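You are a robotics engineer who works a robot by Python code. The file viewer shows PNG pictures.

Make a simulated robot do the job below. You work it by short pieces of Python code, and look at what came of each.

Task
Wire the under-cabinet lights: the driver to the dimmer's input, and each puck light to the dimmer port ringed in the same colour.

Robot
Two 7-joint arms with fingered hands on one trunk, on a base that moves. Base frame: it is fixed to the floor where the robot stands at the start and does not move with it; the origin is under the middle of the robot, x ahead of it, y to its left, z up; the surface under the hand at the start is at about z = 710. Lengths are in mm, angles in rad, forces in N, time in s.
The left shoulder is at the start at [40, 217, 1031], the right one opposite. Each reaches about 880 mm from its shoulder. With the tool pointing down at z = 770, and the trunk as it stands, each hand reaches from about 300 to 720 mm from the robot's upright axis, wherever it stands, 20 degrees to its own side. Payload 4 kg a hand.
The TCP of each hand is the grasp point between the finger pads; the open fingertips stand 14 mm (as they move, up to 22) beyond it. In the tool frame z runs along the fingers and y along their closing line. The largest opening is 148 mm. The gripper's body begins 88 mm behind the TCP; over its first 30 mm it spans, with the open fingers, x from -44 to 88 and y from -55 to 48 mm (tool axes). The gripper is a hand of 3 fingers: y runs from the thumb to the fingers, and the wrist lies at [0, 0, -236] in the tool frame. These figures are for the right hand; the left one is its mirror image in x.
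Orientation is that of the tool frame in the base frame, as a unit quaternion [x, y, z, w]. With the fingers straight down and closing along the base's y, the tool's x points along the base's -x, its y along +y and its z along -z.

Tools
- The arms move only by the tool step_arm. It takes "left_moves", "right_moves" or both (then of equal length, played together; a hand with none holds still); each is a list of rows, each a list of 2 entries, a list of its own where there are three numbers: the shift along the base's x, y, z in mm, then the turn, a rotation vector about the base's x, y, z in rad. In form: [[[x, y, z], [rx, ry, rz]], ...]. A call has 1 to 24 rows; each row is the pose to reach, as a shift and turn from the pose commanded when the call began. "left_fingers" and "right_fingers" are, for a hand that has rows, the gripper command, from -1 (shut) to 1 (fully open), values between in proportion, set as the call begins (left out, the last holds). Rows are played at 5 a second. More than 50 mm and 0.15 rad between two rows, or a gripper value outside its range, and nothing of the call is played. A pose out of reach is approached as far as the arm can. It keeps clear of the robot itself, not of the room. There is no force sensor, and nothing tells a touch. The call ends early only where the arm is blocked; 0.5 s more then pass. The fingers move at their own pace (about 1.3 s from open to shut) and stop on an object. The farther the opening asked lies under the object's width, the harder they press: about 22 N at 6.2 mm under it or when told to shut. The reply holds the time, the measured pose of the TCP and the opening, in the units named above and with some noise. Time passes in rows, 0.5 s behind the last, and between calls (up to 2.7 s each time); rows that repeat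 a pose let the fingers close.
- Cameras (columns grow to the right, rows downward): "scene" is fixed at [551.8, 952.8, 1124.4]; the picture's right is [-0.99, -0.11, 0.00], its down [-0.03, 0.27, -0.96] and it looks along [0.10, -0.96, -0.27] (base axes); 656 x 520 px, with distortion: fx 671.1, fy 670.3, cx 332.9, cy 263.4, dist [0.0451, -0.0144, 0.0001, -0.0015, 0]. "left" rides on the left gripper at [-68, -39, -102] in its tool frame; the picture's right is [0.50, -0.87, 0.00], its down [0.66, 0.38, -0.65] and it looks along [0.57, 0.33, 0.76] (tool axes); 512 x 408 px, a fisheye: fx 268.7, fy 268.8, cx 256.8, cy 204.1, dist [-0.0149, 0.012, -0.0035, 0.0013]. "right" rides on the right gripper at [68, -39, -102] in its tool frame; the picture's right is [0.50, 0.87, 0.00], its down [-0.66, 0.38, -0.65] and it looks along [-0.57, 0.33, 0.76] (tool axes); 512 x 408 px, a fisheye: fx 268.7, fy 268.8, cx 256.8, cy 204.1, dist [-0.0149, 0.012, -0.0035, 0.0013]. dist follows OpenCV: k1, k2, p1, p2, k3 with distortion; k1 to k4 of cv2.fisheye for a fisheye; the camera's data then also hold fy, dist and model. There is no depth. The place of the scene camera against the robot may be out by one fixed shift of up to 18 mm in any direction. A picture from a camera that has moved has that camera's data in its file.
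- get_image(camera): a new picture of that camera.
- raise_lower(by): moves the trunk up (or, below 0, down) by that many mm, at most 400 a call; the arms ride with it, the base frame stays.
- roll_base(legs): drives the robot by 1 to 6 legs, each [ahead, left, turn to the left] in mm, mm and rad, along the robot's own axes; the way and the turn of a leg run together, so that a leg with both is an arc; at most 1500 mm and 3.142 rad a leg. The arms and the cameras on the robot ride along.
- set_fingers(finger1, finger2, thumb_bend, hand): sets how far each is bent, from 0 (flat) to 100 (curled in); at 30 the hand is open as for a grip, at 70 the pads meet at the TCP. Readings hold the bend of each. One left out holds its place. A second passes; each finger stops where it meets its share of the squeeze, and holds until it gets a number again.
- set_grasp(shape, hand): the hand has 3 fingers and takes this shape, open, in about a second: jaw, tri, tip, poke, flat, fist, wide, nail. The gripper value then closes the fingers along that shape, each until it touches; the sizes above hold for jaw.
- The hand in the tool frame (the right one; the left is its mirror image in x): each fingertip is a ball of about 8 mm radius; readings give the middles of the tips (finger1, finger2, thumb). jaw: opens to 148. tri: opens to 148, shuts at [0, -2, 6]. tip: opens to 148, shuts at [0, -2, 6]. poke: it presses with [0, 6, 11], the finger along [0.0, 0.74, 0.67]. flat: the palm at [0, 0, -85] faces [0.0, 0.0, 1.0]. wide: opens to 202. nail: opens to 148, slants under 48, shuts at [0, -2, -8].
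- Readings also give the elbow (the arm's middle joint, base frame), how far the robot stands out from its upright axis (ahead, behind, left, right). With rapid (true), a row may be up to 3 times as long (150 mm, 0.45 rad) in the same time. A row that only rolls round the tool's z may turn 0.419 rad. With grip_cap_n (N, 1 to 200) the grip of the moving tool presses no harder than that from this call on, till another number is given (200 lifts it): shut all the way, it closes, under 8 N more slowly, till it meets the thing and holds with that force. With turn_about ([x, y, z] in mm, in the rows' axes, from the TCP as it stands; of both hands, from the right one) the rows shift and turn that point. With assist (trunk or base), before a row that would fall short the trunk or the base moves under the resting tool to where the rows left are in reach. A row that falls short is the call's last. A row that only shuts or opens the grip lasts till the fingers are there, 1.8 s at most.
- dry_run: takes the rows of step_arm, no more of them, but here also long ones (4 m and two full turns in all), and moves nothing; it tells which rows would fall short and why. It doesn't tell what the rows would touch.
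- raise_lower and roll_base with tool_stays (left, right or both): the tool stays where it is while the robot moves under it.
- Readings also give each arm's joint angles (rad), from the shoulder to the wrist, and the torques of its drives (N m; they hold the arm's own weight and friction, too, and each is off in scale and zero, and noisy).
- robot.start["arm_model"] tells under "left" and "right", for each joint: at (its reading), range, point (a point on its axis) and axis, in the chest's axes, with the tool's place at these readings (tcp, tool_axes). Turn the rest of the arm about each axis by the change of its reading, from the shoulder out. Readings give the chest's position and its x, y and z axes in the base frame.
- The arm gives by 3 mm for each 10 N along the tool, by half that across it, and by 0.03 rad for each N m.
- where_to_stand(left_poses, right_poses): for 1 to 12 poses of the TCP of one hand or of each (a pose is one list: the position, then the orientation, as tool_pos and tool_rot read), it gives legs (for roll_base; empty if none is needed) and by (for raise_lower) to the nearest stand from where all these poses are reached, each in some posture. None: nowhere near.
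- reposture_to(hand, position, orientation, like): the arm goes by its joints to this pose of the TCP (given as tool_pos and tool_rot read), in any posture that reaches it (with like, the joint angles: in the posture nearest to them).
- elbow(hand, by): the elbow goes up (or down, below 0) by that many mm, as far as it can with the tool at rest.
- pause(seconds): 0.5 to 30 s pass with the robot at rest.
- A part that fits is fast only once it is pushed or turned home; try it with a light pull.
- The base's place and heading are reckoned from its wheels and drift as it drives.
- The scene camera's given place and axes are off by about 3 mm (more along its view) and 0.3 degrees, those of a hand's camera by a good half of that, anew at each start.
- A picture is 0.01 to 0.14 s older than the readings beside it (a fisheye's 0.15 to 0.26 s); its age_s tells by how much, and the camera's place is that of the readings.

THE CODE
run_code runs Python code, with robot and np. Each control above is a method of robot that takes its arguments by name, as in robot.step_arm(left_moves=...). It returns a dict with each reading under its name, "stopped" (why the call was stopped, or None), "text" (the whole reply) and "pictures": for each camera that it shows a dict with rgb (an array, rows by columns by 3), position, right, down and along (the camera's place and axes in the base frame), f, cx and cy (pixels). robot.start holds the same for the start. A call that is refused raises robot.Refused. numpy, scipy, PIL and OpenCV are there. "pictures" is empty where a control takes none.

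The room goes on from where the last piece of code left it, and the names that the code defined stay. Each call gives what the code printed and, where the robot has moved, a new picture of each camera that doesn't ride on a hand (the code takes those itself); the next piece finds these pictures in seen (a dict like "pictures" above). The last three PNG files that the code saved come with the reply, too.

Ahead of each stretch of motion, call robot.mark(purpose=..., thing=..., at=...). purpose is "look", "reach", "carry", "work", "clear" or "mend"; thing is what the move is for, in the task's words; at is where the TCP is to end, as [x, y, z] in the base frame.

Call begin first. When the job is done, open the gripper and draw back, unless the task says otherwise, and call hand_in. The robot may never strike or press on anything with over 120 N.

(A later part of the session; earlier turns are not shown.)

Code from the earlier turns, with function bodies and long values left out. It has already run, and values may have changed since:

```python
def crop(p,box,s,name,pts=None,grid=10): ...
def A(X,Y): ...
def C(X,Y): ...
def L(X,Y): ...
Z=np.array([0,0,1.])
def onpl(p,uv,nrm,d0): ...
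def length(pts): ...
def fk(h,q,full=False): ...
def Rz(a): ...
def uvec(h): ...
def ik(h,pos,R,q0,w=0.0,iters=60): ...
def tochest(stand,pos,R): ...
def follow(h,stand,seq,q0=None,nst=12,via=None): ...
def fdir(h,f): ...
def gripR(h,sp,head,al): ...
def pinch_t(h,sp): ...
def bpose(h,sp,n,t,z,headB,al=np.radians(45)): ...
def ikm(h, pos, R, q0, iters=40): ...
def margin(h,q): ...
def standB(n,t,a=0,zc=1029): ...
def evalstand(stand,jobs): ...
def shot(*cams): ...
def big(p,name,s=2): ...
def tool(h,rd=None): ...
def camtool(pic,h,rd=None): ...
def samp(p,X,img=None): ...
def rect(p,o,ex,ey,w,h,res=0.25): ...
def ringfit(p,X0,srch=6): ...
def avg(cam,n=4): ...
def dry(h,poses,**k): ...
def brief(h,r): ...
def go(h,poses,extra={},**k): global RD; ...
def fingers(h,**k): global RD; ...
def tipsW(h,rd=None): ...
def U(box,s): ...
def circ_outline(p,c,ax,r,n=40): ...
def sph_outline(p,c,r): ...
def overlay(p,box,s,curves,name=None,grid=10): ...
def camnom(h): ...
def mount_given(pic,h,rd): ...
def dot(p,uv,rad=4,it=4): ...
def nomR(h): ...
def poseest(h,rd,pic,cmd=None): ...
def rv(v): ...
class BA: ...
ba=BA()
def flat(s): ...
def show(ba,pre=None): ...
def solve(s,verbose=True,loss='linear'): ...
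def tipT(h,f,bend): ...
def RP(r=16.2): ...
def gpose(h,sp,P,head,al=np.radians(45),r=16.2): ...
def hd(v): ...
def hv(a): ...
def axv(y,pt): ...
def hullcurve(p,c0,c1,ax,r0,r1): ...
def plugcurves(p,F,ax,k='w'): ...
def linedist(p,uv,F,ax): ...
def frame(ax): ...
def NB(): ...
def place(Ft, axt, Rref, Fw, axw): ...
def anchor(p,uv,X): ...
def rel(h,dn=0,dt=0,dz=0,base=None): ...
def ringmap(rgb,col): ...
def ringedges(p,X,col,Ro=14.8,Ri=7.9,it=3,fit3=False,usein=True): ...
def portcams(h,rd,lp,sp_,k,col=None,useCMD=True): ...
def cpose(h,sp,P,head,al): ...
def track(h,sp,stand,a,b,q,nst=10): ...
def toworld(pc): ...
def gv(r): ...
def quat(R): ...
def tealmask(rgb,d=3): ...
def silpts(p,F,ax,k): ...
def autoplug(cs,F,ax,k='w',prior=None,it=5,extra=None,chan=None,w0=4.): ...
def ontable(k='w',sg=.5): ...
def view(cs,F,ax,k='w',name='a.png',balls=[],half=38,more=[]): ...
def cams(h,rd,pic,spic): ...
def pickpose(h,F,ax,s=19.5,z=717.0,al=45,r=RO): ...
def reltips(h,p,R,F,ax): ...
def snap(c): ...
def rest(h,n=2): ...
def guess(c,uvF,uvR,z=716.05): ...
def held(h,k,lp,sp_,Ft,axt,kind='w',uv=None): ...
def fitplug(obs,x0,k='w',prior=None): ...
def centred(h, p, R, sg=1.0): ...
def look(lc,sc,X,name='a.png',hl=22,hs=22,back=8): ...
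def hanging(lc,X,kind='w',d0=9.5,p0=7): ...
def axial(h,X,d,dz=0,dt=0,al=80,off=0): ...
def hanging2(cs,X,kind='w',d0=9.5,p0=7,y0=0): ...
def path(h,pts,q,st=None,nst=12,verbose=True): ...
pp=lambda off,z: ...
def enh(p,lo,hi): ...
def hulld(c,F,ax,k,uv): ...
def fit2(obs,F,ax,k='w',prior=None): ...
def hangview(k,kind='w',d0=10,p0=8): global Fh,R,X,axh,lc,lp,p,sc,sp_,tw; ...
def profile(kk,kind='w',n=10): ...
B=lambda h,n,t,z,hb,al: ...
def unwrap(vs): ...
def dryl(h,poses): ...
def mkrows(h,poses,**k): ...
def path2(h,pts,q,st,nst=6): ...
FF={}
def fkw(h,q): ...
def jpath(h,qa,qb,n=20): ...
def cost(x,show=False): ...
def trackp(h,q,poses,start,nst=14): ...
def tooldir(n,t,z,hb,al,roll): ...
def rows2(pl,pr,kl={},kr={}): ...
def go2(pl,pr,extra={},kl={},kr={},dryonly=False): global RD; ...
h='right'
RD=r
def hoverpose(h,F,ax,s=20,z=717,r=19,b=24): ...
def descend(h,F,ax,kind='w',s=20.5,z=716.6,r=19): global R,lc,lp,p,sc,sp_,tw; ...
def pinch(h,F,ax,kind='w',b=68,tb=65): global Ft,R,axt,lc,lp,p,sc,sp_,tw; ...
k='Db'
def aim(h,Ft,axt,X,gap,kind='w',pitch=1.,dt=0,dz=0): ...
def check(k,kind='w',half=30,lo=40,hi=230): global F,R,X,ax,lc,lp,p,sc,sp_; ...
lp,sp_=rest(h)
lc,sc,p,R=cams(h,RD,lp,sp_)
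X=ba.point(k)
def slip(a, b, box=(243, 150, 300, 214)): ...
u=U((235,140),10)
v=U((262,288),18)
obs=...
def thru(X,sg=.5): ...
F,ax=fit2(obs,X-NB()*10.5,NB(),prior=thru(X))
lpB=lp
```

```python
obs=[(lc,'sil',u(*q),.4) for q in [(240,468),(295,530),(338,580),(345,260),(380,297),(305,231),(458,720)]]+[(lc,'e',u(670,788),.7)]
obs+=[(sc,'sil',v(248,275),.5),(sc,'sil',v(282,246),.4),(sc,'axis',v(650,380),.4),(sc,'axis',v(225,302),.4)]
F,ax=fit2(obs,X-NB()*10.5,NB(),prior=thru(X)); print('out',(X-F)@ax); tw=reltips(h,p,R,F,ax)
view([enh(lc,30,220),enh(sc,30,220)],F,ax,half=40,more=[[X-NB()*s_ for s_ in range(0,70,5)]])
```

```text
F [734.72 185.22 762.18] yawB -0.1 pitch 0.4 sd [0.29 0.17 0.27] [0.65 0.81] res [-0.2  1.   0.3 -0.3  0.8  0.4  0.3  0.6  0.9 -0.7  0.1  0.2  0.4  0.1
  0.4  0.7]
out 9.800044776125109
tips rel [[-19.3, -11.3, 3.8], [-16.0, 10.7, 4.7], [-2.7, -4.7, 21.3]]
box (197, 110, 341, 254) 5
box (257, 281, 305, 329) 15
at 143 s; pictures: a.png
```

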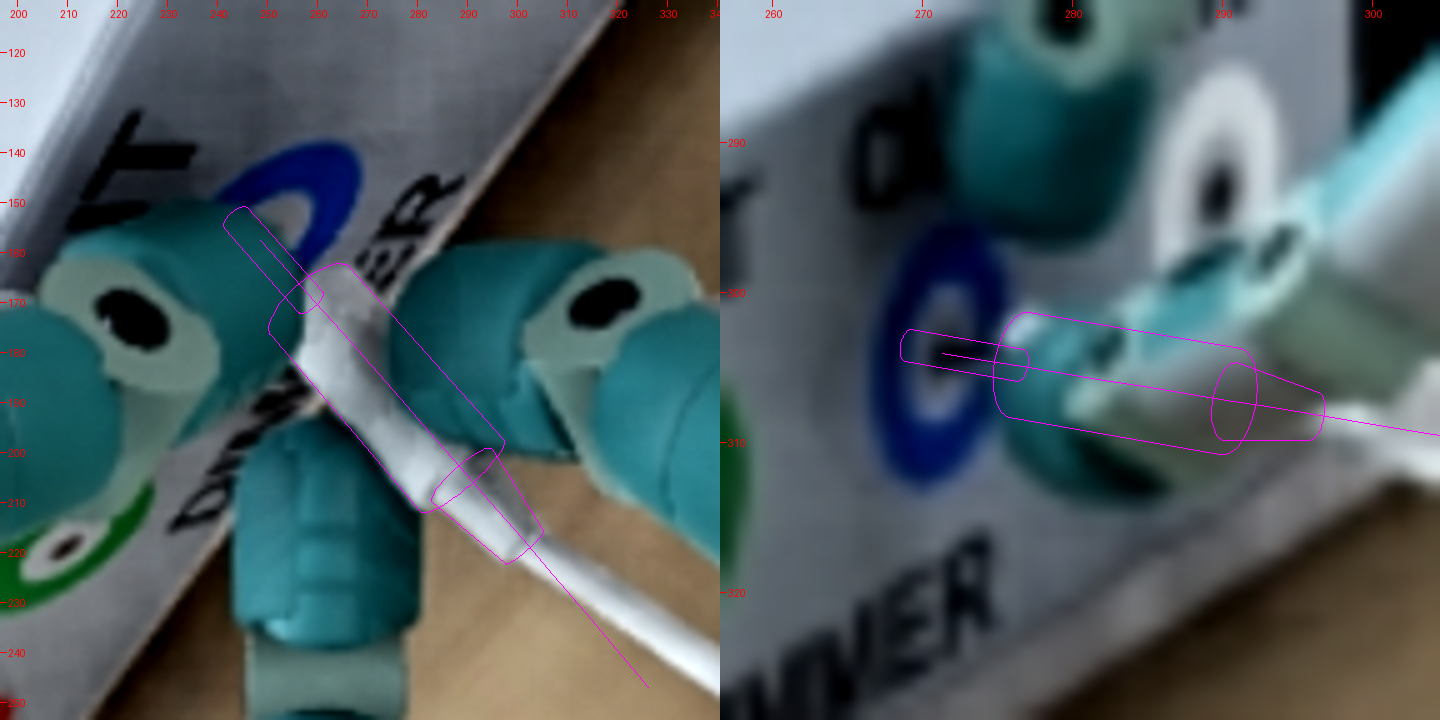

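```python
lpB=lp
r=go(h,[rel(h,-3.3,.3,-4.2)],vmax=2.5)
check(k); print(slip(lpB,lp,[(276,196,302,222),(276,158,300,190)]),RD[h+'_fingertips'],RD[h+'_joint torques'])
crop(enh(lp,20,200),(235,140,315,230),10,'b.png',grid=5); crop(enh(sp_,30,220),(262,288,318,324),18,'c.png',grid=5)
```

```text
right stopped None pos [737.8 -67.4 776.5] err(n,t,z) [ 0.03 -0.41  0.6 ] roterr [-3.61  0.23 -3.9 ] q [1.415, -0.059, -1.606, 1.143, 1.075, -1.487, -1.33] bend [67.0, 64.0, 69.0]
ring [244.84 157.31] [14.66  7.5 ] 43 0.09
cam shift [ 1.23 -0.16  0.67]
tip-port [ 8.   -4.3   0.85]
box (209, 117, 319, 227) 6
box (263, 286, 299, 322) 19
b boxes [223 137] 12 [259 287] 20
[array([-0.57, -0.9 ]), array([-1.55, -0.58])] [[6.9, 12.4, 5.8], [-15.6, 10.1, 8.3], [0.7, -10.7, 5.6]] [18.01, -2.29, 4.89, 0.72, -0.56, -0.15, -0.21]
at 144 s; pictures: scene, a.png, b.png, c.png
```

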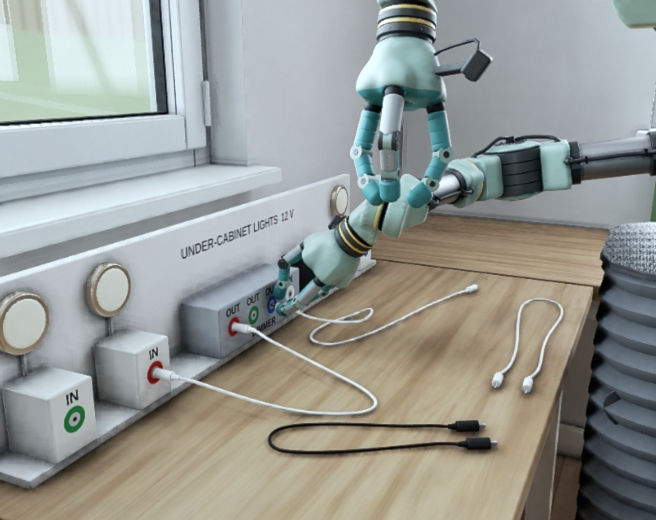

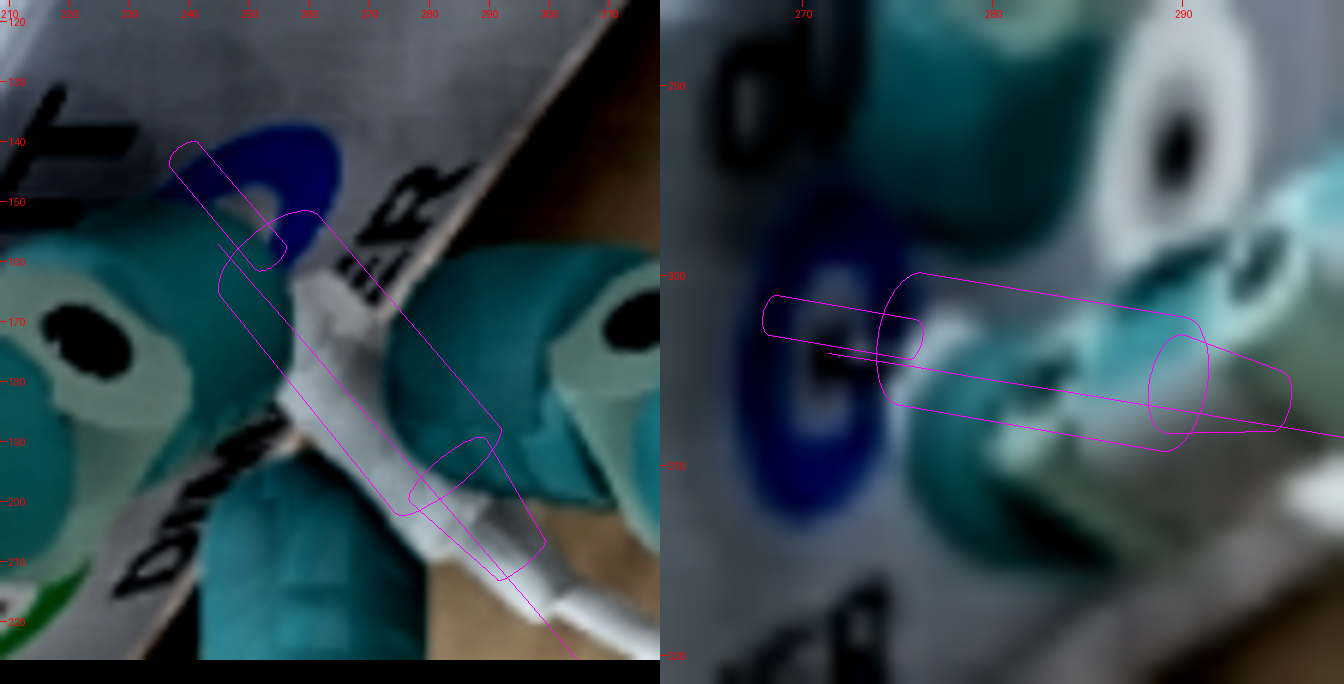

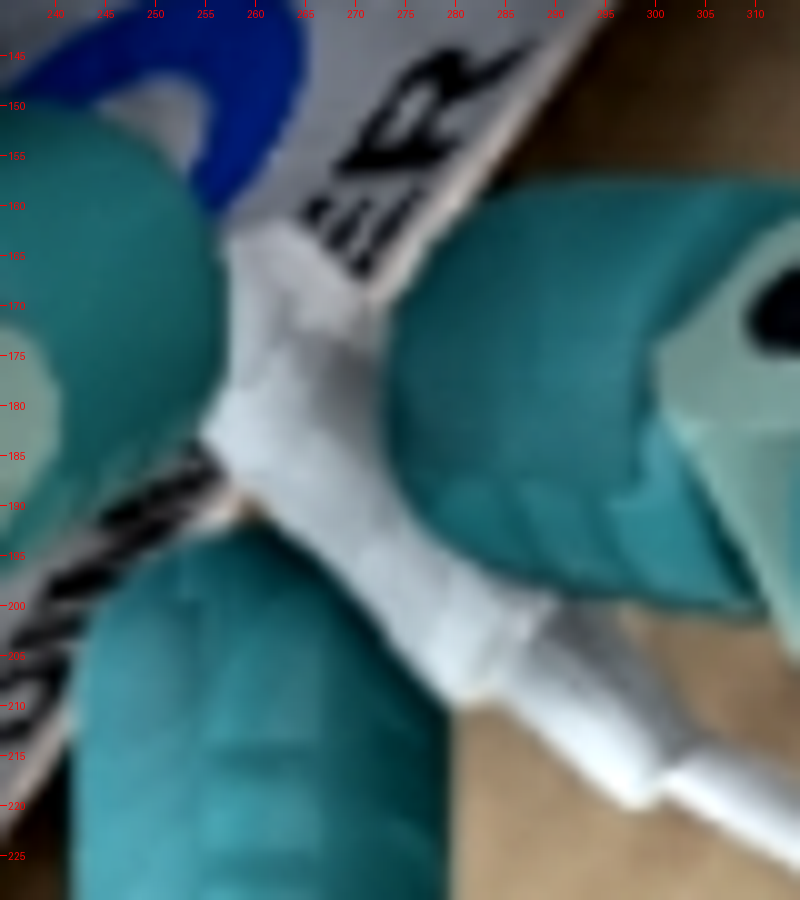

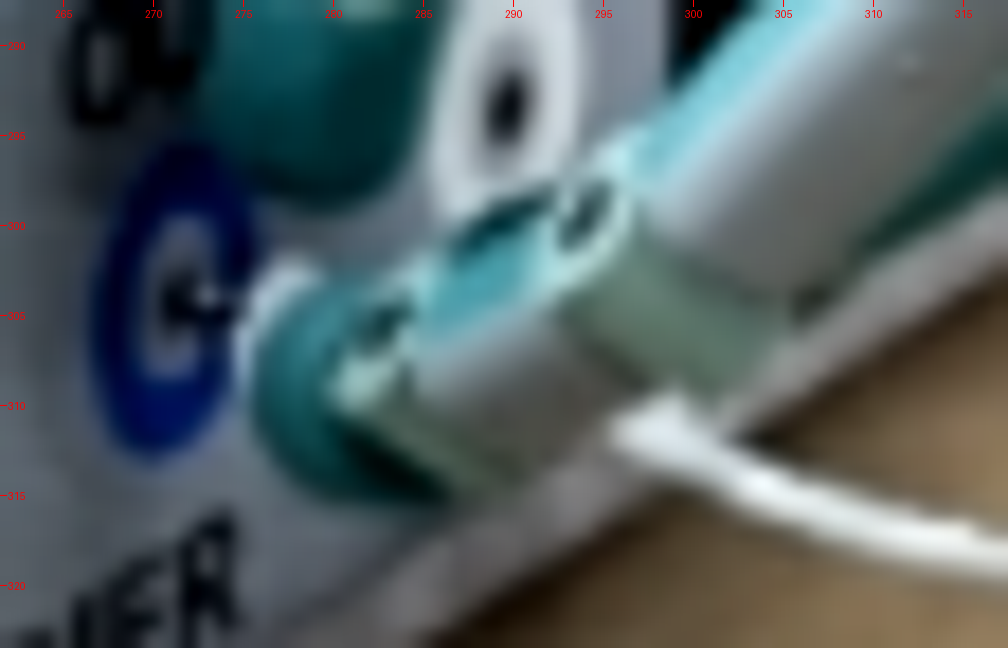

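```python
fingers(h,finger1=66,finger2=61)
hangview(k,d0=10.5,p0=8); crop(enh(lp,20,200),(235,140,325,230),10,'b.png',grid=5); crop(enh(sp_,30,220),(262,288,318,344),16,'c.png',grid=5)
```

```text
[66.0, 61.0, 69.0] [[13.1, 8.0, 6.1], [-20.6, 11.9, 6.4], [0.7, -10.7, 5.6]] None
ring [243.02 156.59] [14.65  7.55] 39 0.08
cam shift [ 0.64 -0.34  0.2 ]
F [734.56 185.01 760.9 ] yawB -1.2 pitch 5.4 sd [0.21 0.2  0.26] [1.03 1.23] n [12, 6] rms 0.37
pin out 10.012934291944134
tips rel [[-16.1, -17.9, 7.3], [-19.6, 15.8, 4.5], [-2.5, -5.1, 19.9]]
relief end [-45.8    0.79  -4.39] tips [[-27.0, -17.5, 4.7], [-29.5, 16.2, 1.6], [-14.4, -5.0, 18.6]]
box (190, 105, 342, 257) 5
box (256, 282, 306, 332) 14
at 145 s; pictures: scene, a.png, b.png, c.png
```

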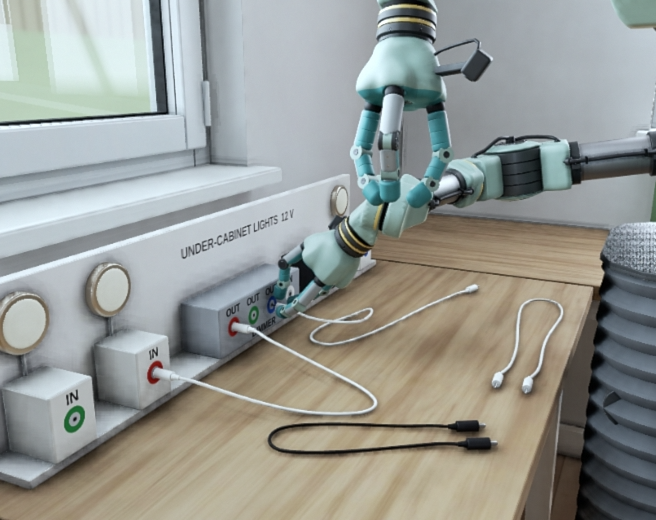

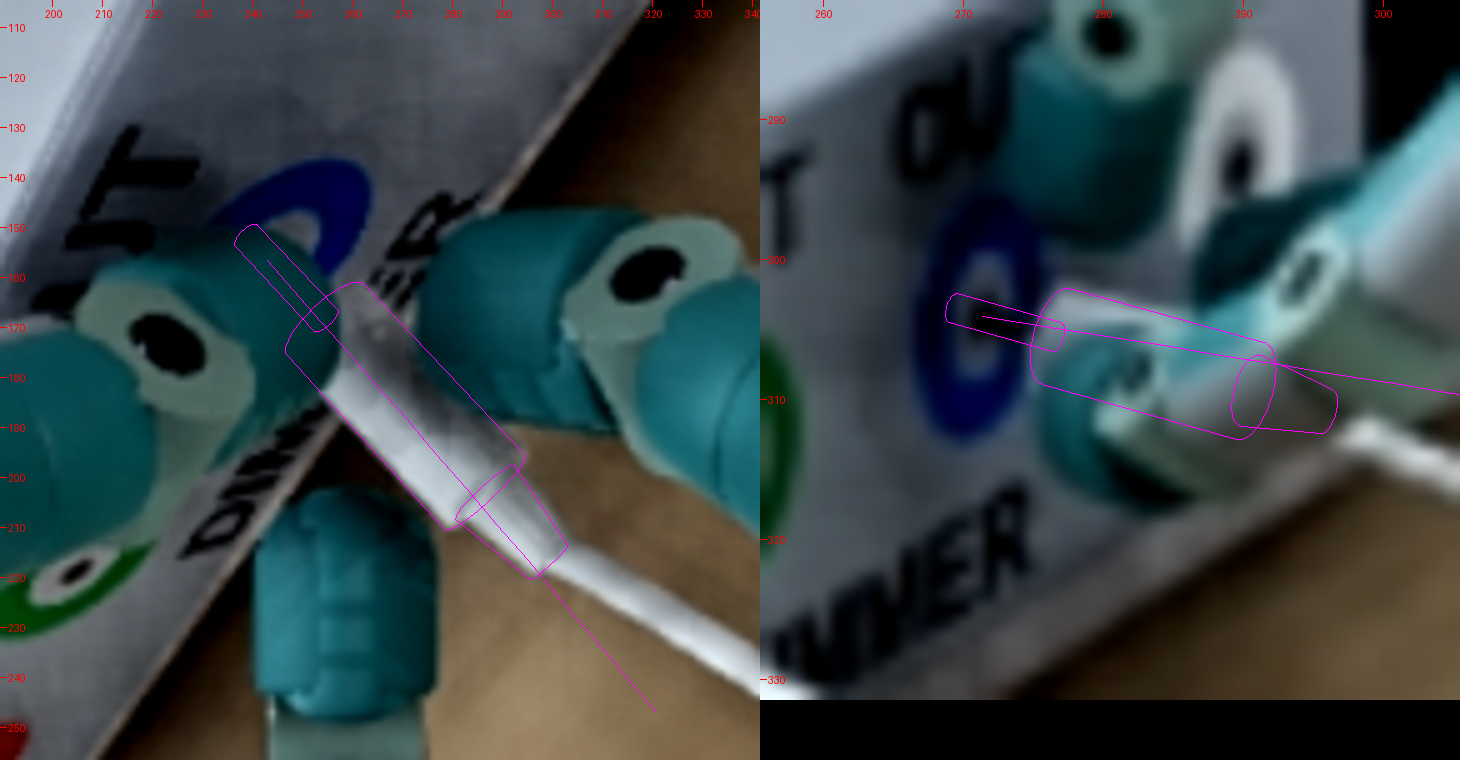

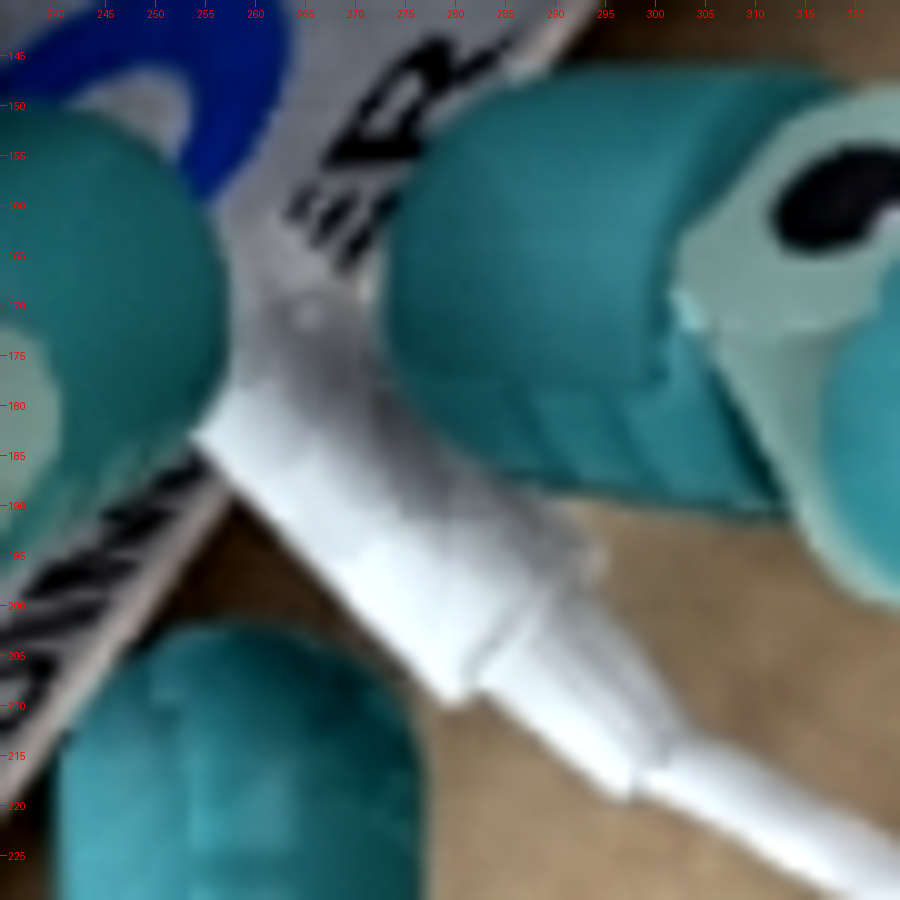

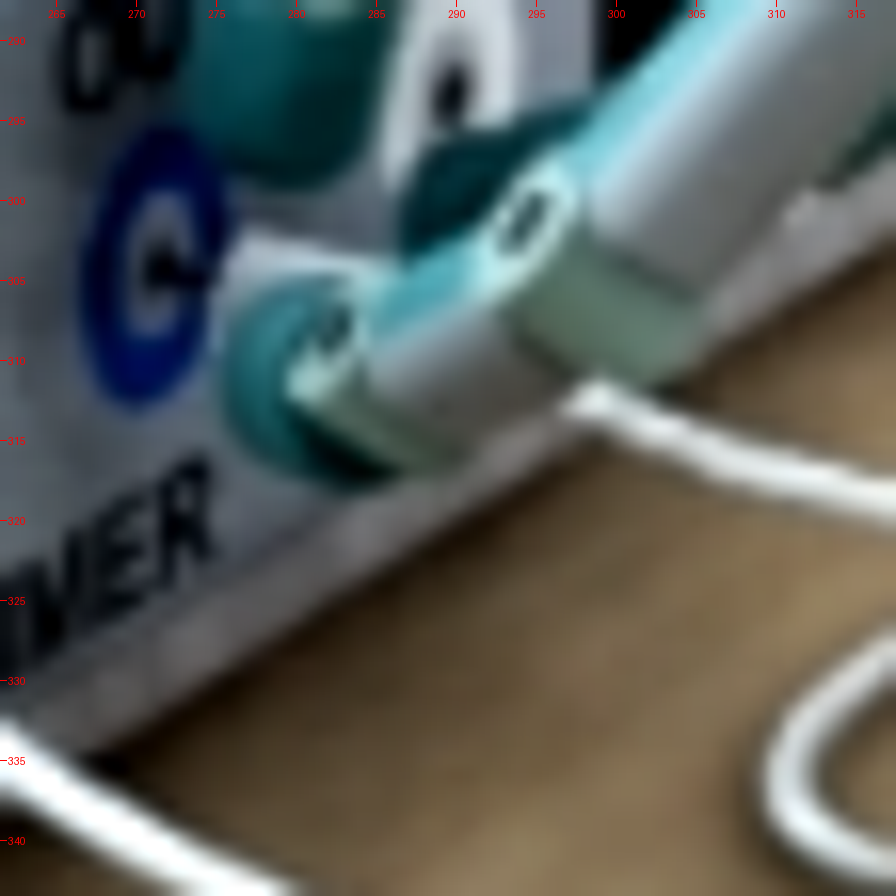

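```python
poses=[axial(h,X,49,-7,0,al=77)]
robot.mark(purpose='reach',thing="rear of the plug in the dimmer's blue port",at=poses[-1][0].round().tolist())
r=go(h,[axial(h,X,32,9,-3.5,al=52)],vmax=10,ease=False)
r=go(h,[axial(h,X,41,3,-1.5,al=62)]+poses,vmax=15,wmax=.11,extra=dict(right_fingers=gv(21)))
hangview(k,d0=10,p0=6); big(lp,'b.png')
```

```text
right stopped None pos [728.  -62.3 774.9] err(n,t,z) [-0.21  0.79  0.28] roterr [ 2.2   5.04 -2.46] q [1.391, -0.031, -1.642, 1.264, 0.956, -1.538, -1.189] bend [66.0, 61.0, 69.0]
right stopped None pos [711.7 -53.5 757. ] err(n,t,z) [-0.37  0.25  0.72] roterr [-0.89 -0.35 -2.14] q [1.223, -0.038, -1.803, 1.347, 0.401, -1.695, -0.801] bend [63.0, 63.0, 63.0]
ring [233.68 126.38] [14.64  7.67] 98 0.23
cam shift [ 0.67 -1.02  0.49]
F [734.08 184.64 760.8 ] yawB -0.1 pitch 7.4 sd [0.41 0.18 0.19] [0.76 0.74] n [22, 21] rms 0.88
pin out 10.4936328577487
tips rel [[-42.6, -18.8, -10.5], [-42.0, 17.7, -10.7], [-31.0, -0.4, 19.5]]
relief end [-46.14  -0.29  -5.75] tips [[-51.4, -19.1, -17.0], [-50.7, 17.4, -17.1], [-43.7, -0.7, 14.2]]
box (172, 75, 312, 215) 5
box (257, 282, 307, 332) 14
at 147 s; pictures: scene, a.png, b.png
```

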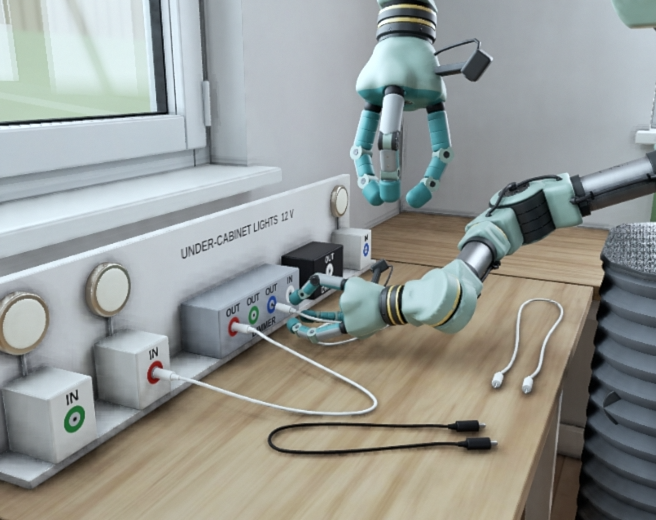

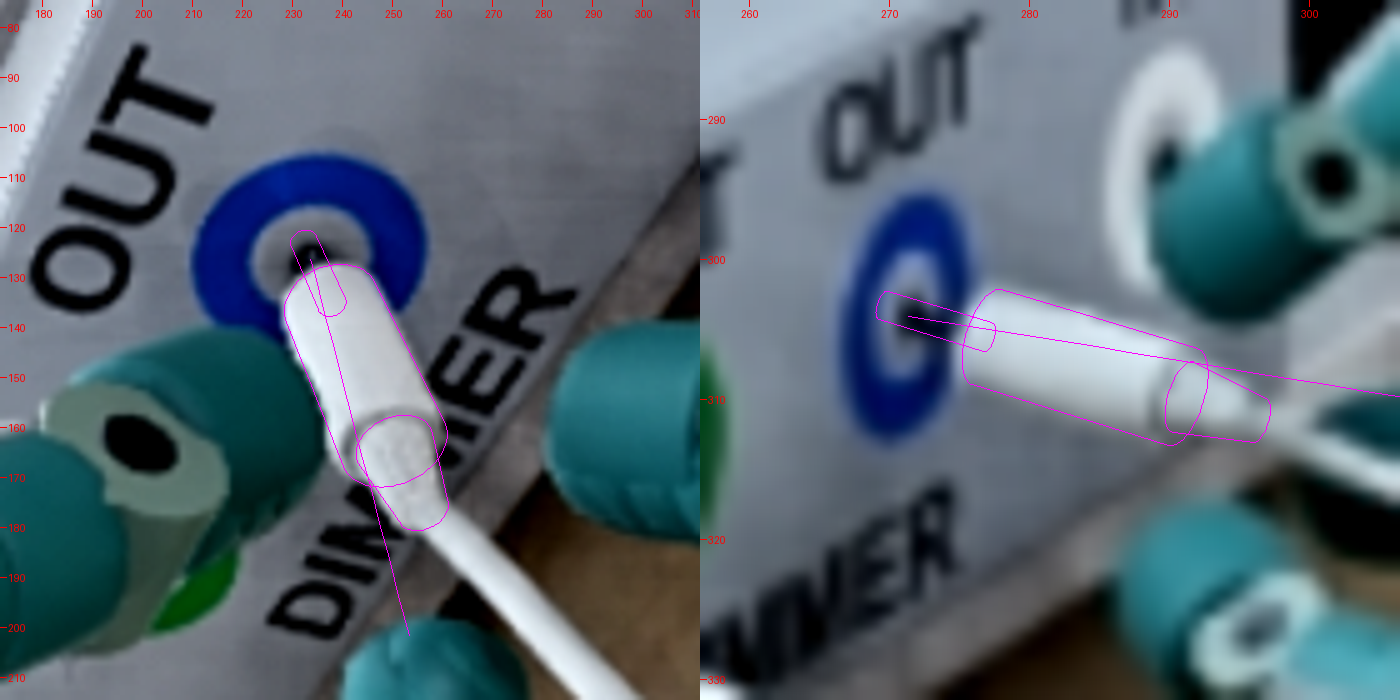

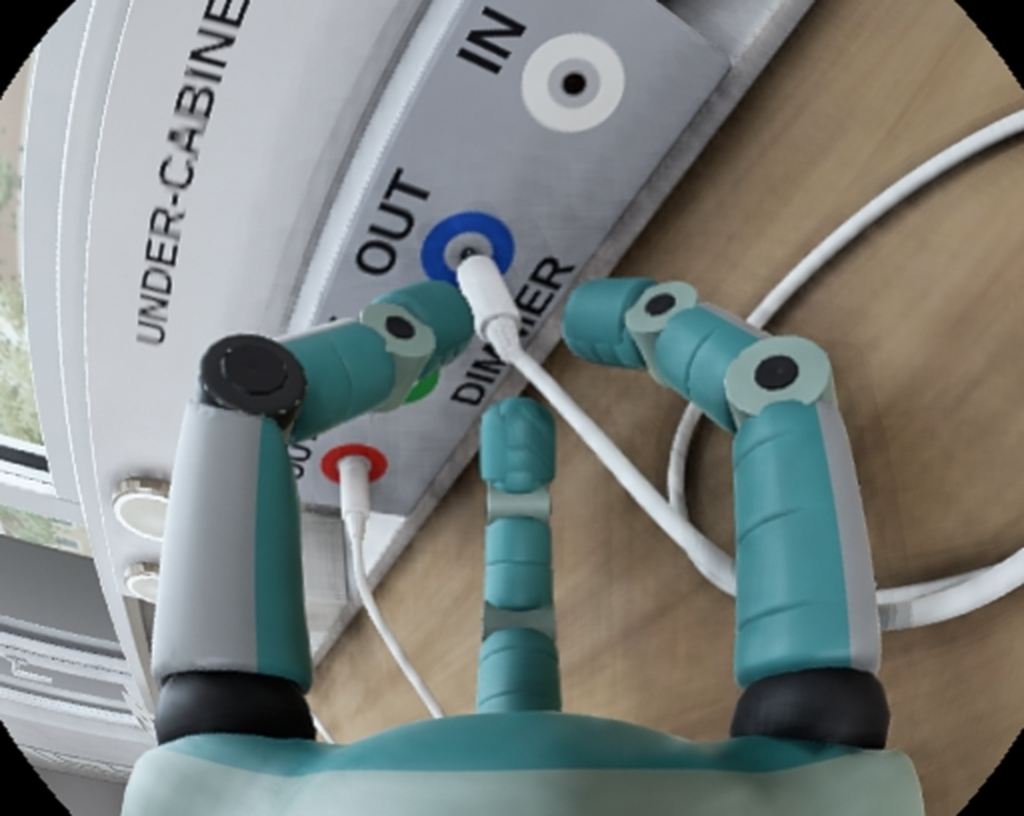

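```python
r=fingers(h,finger1=70,finger2=70,thumb_bend=67.6)
poses=[axial(h,X,47,-5.5,0,al=79),axial(h,X,41,-1.7,0,al=81)]
robot.mark(purpose='work',thing="push the plug home in the dimmer's blue port",at=axial(h,X,25,-2,0,al=81)[0].round().tolist())
r=go(h,poses,vmax=5)
hangview(k,d0=7,p0=2); print(RD[h+'_fingertips'])
```

```text
[69.0, 69.0, 67.0] [[9.1, 4.8, 6.6], [-8.2, 4.6, 8.3], [0.2, -13.6, 5.9]] None
right stopped None pos [718.7 -55.4 760. ] err(n,t,z) [-1.06  0.75 -1.17] roterr [-1.4   0.11 -3.1 ] q [1.216, -0.051, -1.829, 1.302, 0.325, -1.682, -0.768] bend [70.0, 70.0, 67.0]
ring [246.17 136.27] [14.58  7.62] 98 0.24
cam shift [ 0.36 -0.4   0.44]
F [735.23 184.76 762.51] yawB 0.9 pitch -4.5 sd [0.39 0.16 0.19] [1.36 1.06] n [11, 16] rms 0.82
pin out 9.303286995971561
tips rel [[-32.4, -6.2, -8.9], [-32.4, 7.9, -8.8], [-30.9, 0.1, 8.8]]
relief end [-45.17  -0.76   3.42] tips [[-42.1, -6.9, -5.8], [-42.4, 7.2, -5.7], [-39.4, -0.5, 11.8]]
box (177, 81, 319, 223) 5
box (256, 279, 306, 329) 14
[[6.5, 4.2, 5.9], [-7.6, 4.1, 5.6], [0.2, -13.6, 5.9]]
at 150 s; pictures: scene, a.png
```

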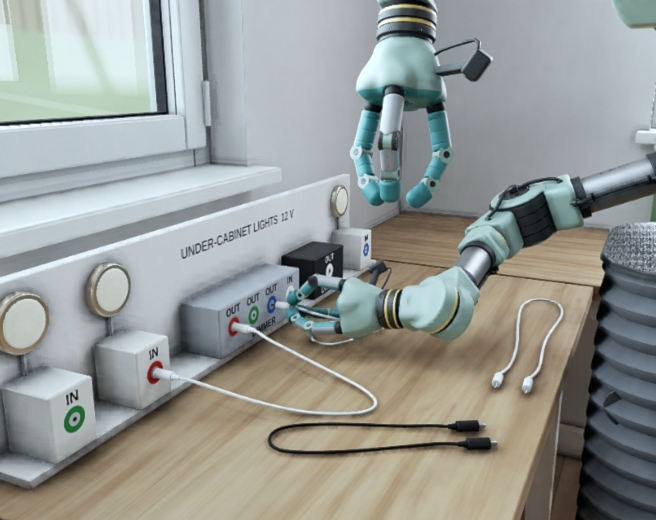

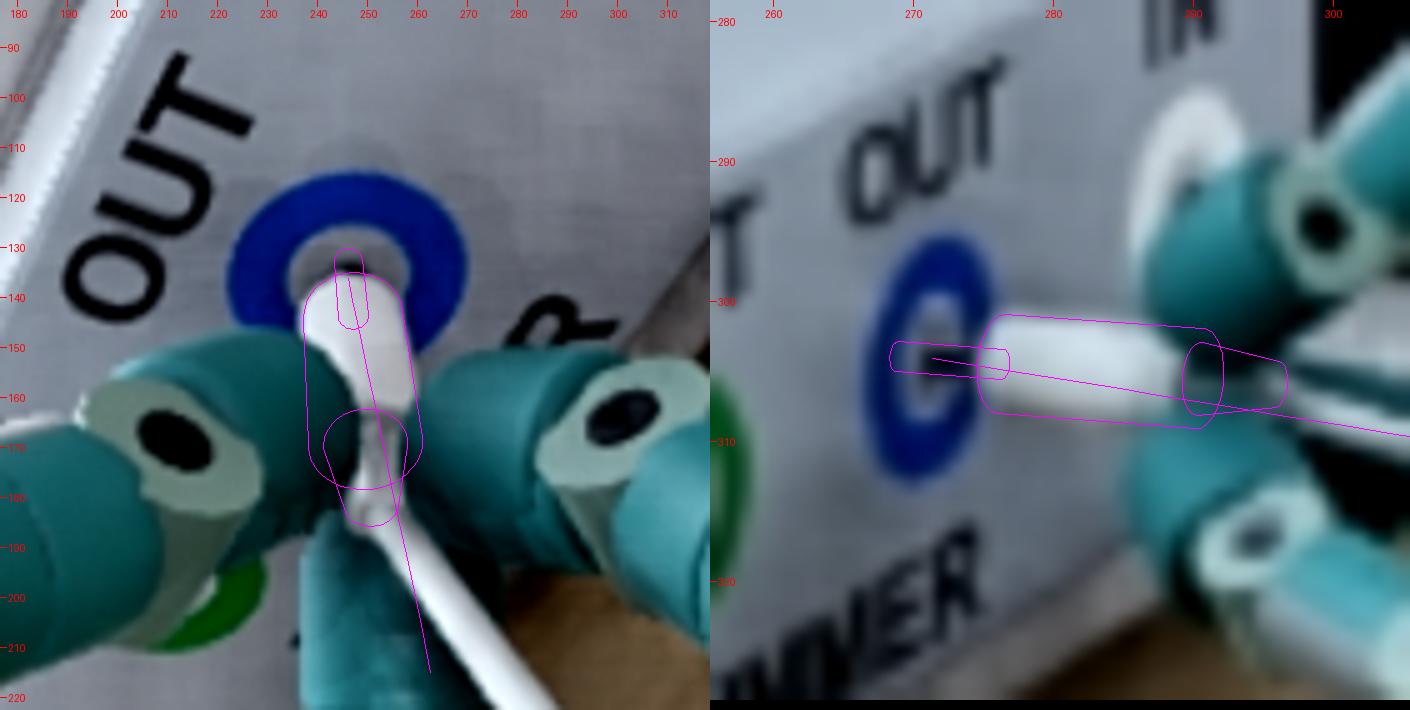

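```python
r=go(h,[axial(h,X,39.5,-4,0,al=81),axial(h,X,32,-3.4,0,al=81),axial(h,X,24.5,-2.6,0,al=81)],vmax=[2.5,4,4])
hangview(k,d0=1,p0=0); print(RD[h+'_fingertips'],RD[h+'_joint torques']); view([enh(lc,30,230),enh(sc,30,230)],X,NB(),half=30,name='b.png'); profile(k)
```

```text
right stopped None pos [731.2 -58.  759.4] err(n,t,z) [-4.9   2.38 -0.87] roterr [ 0.04  4.41 -1.23] q [1.229, -0.068, -1.841, 1.234, 0.314, -1.611, -0.78] bend [69.0, 69.0, 67.0]
ring [247.77 146.35] [14.43  7.3 ] 75 0.32
cam shift [ 0.18 -0.44 -0.11]
F [744.51 185.18 761.39] yawB 2.9 pitch -1.4 sd [0.61 0.23 0.33] [3.74 3.27] n [9, 11] rms 0.89
pin out -0.02014092318656176
tips rel [[-28.0, -5.8, -9.5], [-27.0, 9.5, -8.7], [-26.2, 2.0, 10.0]]
relief end [-35.95  -1.62   0.36] tips [[-27.9, -7.0, -9.4], [-27.7, 8.3, -8.6], [-26.0, 0.9, 10.1]]
box (177, 83, 323, 229) 5
box (251, 280, 301, 330) 14
[[7.7, 6.5, 6.8], [-7.6, 5.7, 6.9], [-0.2, -13.0, 5.6]] [19.49, -0.95, 5.97, -1.25, -1.2, -0.74, -0.18]
box (197, 104, 301, 208) 7
box (258, 286, 294, 322) 19
Db [(-4, 68), (-3, 60), (-2, 71), (-1, 88), (0, 100), (1, 106), (2, 109), (3, 116), (4, 127), (5, 137), (22, 175), (23, 170), (24, 158), (25, 143), (26, 127), (27, 112), (28, 103), (29, 102), (30, 106), (31, 111), (32, 115)]
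at 152 s; pictures: scene, a.png, b.png
```

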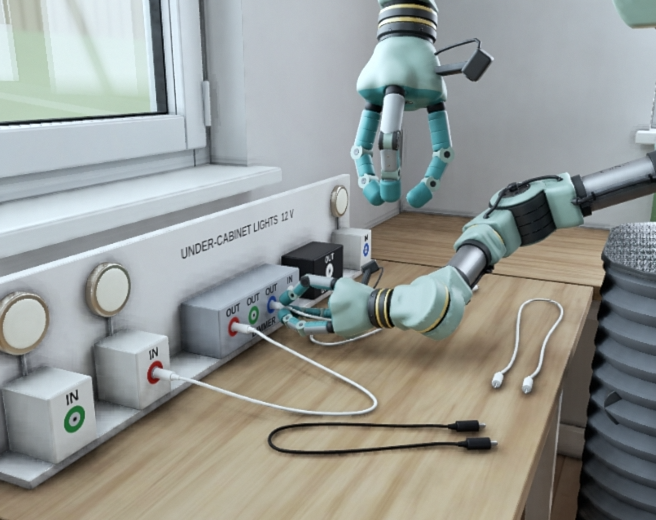

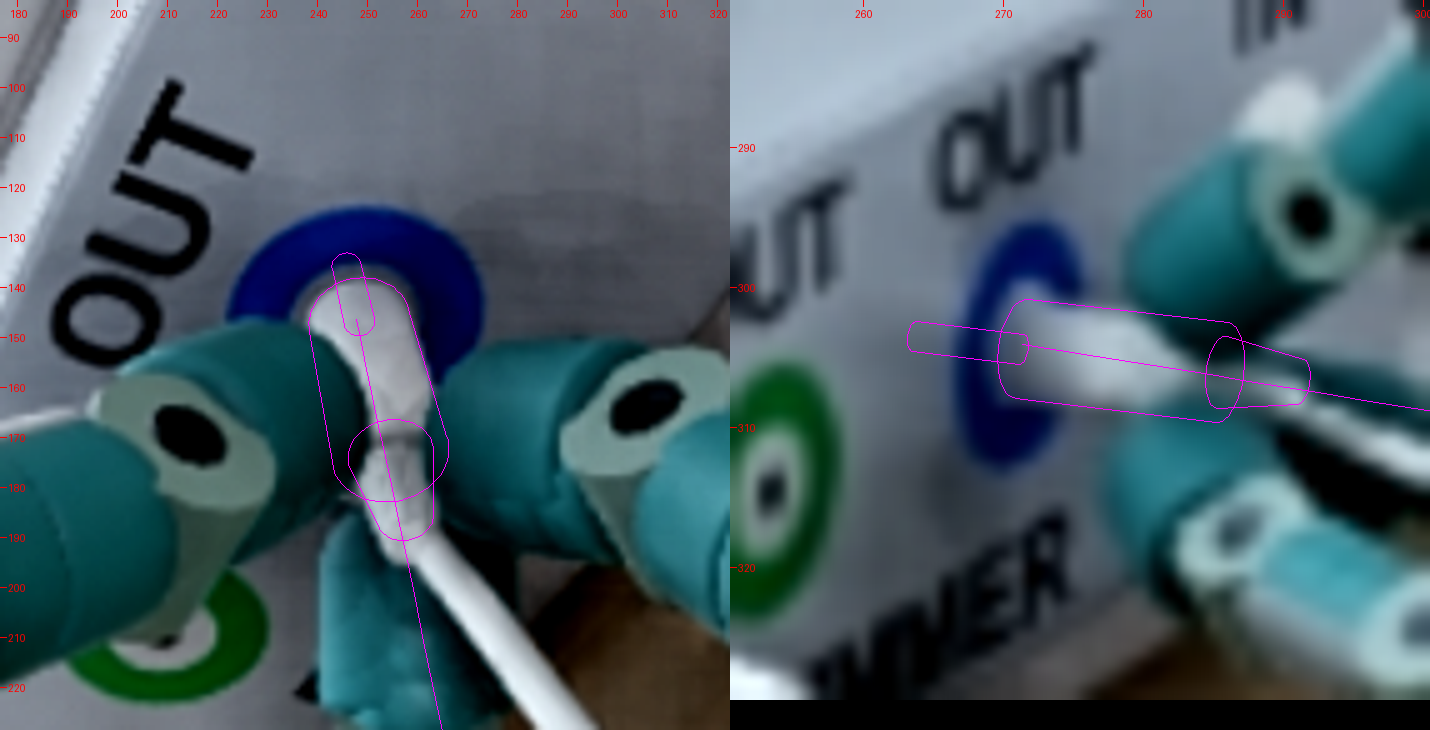

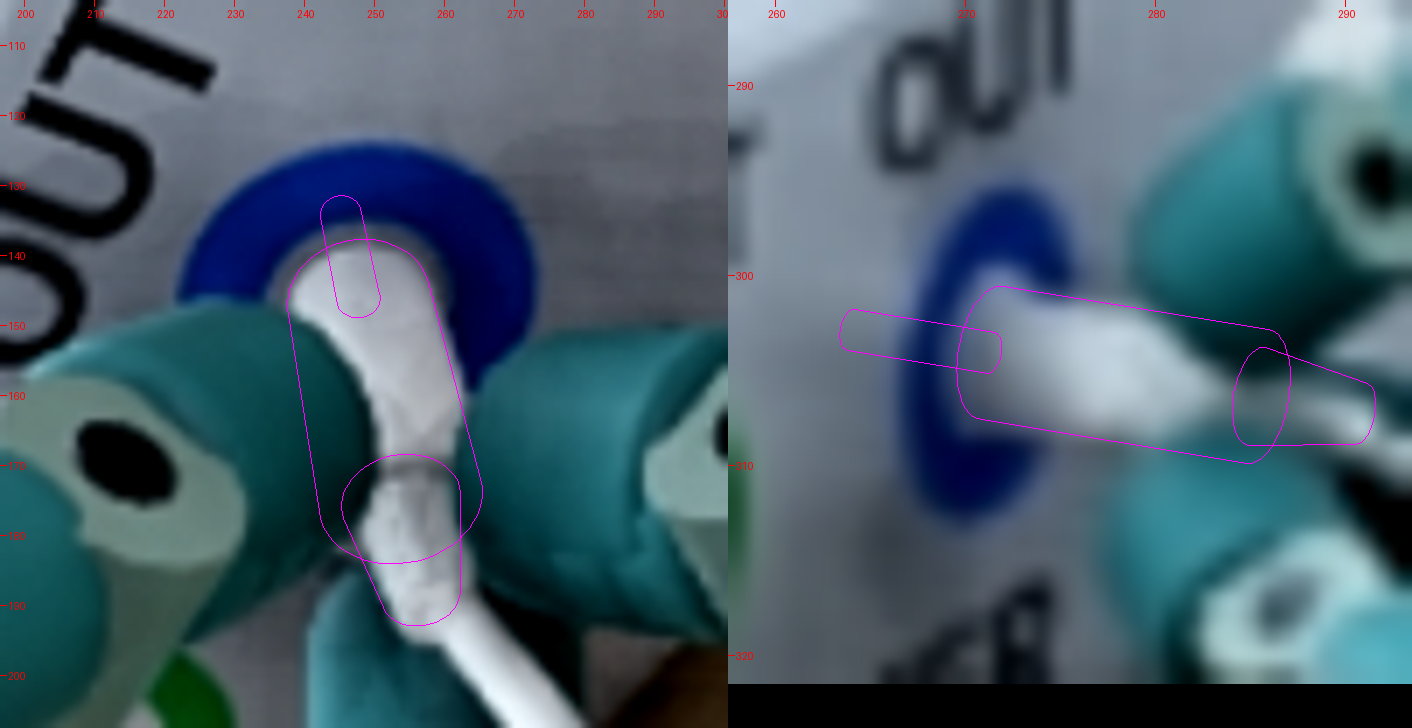

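```python
sc=ba.cam('scene',sp_); F2s,a2s=autoplug([sc],*FF['F2'],prior=lambda x:np.r_[ontable(sg=.3)(x)-np.array([.7/.3,0])])
hF=hoverpose(h,*FF['F2'],s=21)
poses=[axial(h,X,36,-2,0,al=81),axial(h,X,64,18,-2,al=68),B(h,620,110,835,-8,45),B(h,545,-90,815,-62,42),(hF[0]+Z*18,hF[1]),hF]
kw=dict(vmax=[9,28,45,45,40,16],wmax=.14)
Xp=ba.point('Pb')
r=dry(h,poses,**kw)
dryl(h,poses+[pickpose(h,*FF['F2']),B(h,530,-175,770,-90,45),B(h,620,-205,785,-20,45),B(h,712,-212,765,0,45),axial(h,Xp,49,-8,al=77),axial(h,Xp,25,-2,al=81)])
```

```text
F [ 504.96 -197.91  716.75] yawB -95.6 pitch 0.1 sd [1.03 1.94 0.3 ] [4.43 0.57] n [15] rms 0.3
28 every row is in reach
right fingertips at the last pose, as now bent (base frame): [[426.0, -318.0, 757.0], [438.0, -327.0, 757.0], [425.0, -333.0, 771.0]]
every row is in reach
at 152 s; pictures: scene
```

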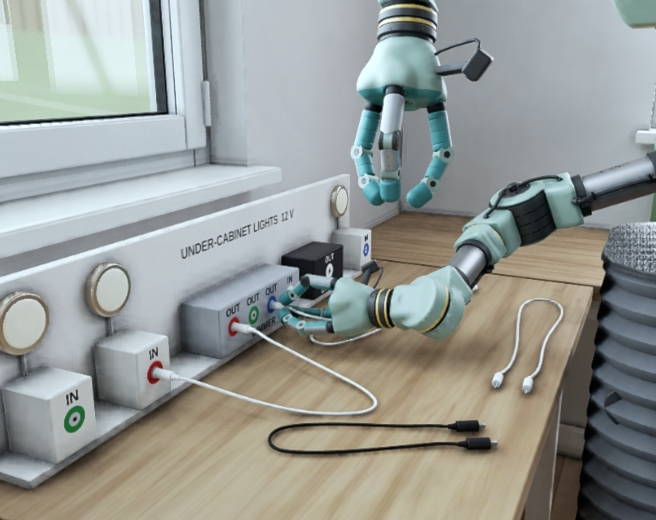

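```python
robot.mark(purpose='clear',thing="plug in the dimmer's blue port",at=poses[1][0].round().tolist())
r=go(h,poses[:2],vmax=[9,24],extra=dict(right_fingers=gv(19)),tail=(.6,.2))
lp,sp_=rest(h); lp=avg(h,2); lc,sc,p,R,X=portcams(h,RD,lp,sp_,k); view([enh(lc,30,240),enh(sc,30,240)],X,NB(),half=30,name='b.png'); profile(k)
robot.mark(purpose='reach',thing="second plug of the blue puck light's lead",at=hF[0].round().tolist())
r=go(h,poses[2:],vmax=[45,45,40,16],wmax=.14)
lp,sp_=rest(h); lc,sc,p,R=cams(h,RD,lp,sp_); big(lp,'c.png')
F,ax=autoplug([lc],*FF['F2'],prior=ontable(sg=.3)); tw=reltips(h,p,R,F,ax); view([lc,sc],F,ax,balls=tw)
```

```text
right stopped None pos [696.7 -48.2 782.8] err(n,t,z) [-1.57  2.32  0.63] roterr [ 0.54  2.95 -2.42] q [1.278, 0.0, -1.689, 1.482, 0.637, -1.77, -0.911] bend [64.0, 64.0, 64.0]
ring [248.67 123.27] [14.92  7.46] 103 0.37
cam shift [ 1.18 -1.    1.1 ]
box (211, 89, 295, 173) 8
box (258, 286, 294, 322) 19
Db [(-4, 80), (-3, 72), (-2, 84), (-1, 103), (0, 118), (1, 125), (2, 129), (3, 135), (4, 145), (5, 152), (22, 210), (23, 211), (24, 212), (25, 207), (26, 193), (27, 188), (28, 198), (29, 207), (30, 209), (31, 208), (32, 208)]
right stopped None pos [ 433.2 -321.7  746.2] err(n,t,z) [0.02 0.95 1.27] roterr [-1.06  2.56  2.46] q [1.698, 0.274, -2.201, 1.431, 2.449, -2.227, 0.614] bend [64.0, 64.0, 64.0]
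F [ 504.19 -194.24  716.01] yawB -107.9 pitch -0.1 sd [0.19 0.31 0.3 ] [0.97 0.58] n [24] rms 0.54
tips rel [[-38.3, -16.5, 19.4], [-37.5, 17.3, 20.1], [-17.9, 1.1, 39.5]]
box (202, 88, 324, 210) 6
box (453, 269, 489, 305) 19
at 159 s; pictures: scene, b.png, c.png, a.png
```

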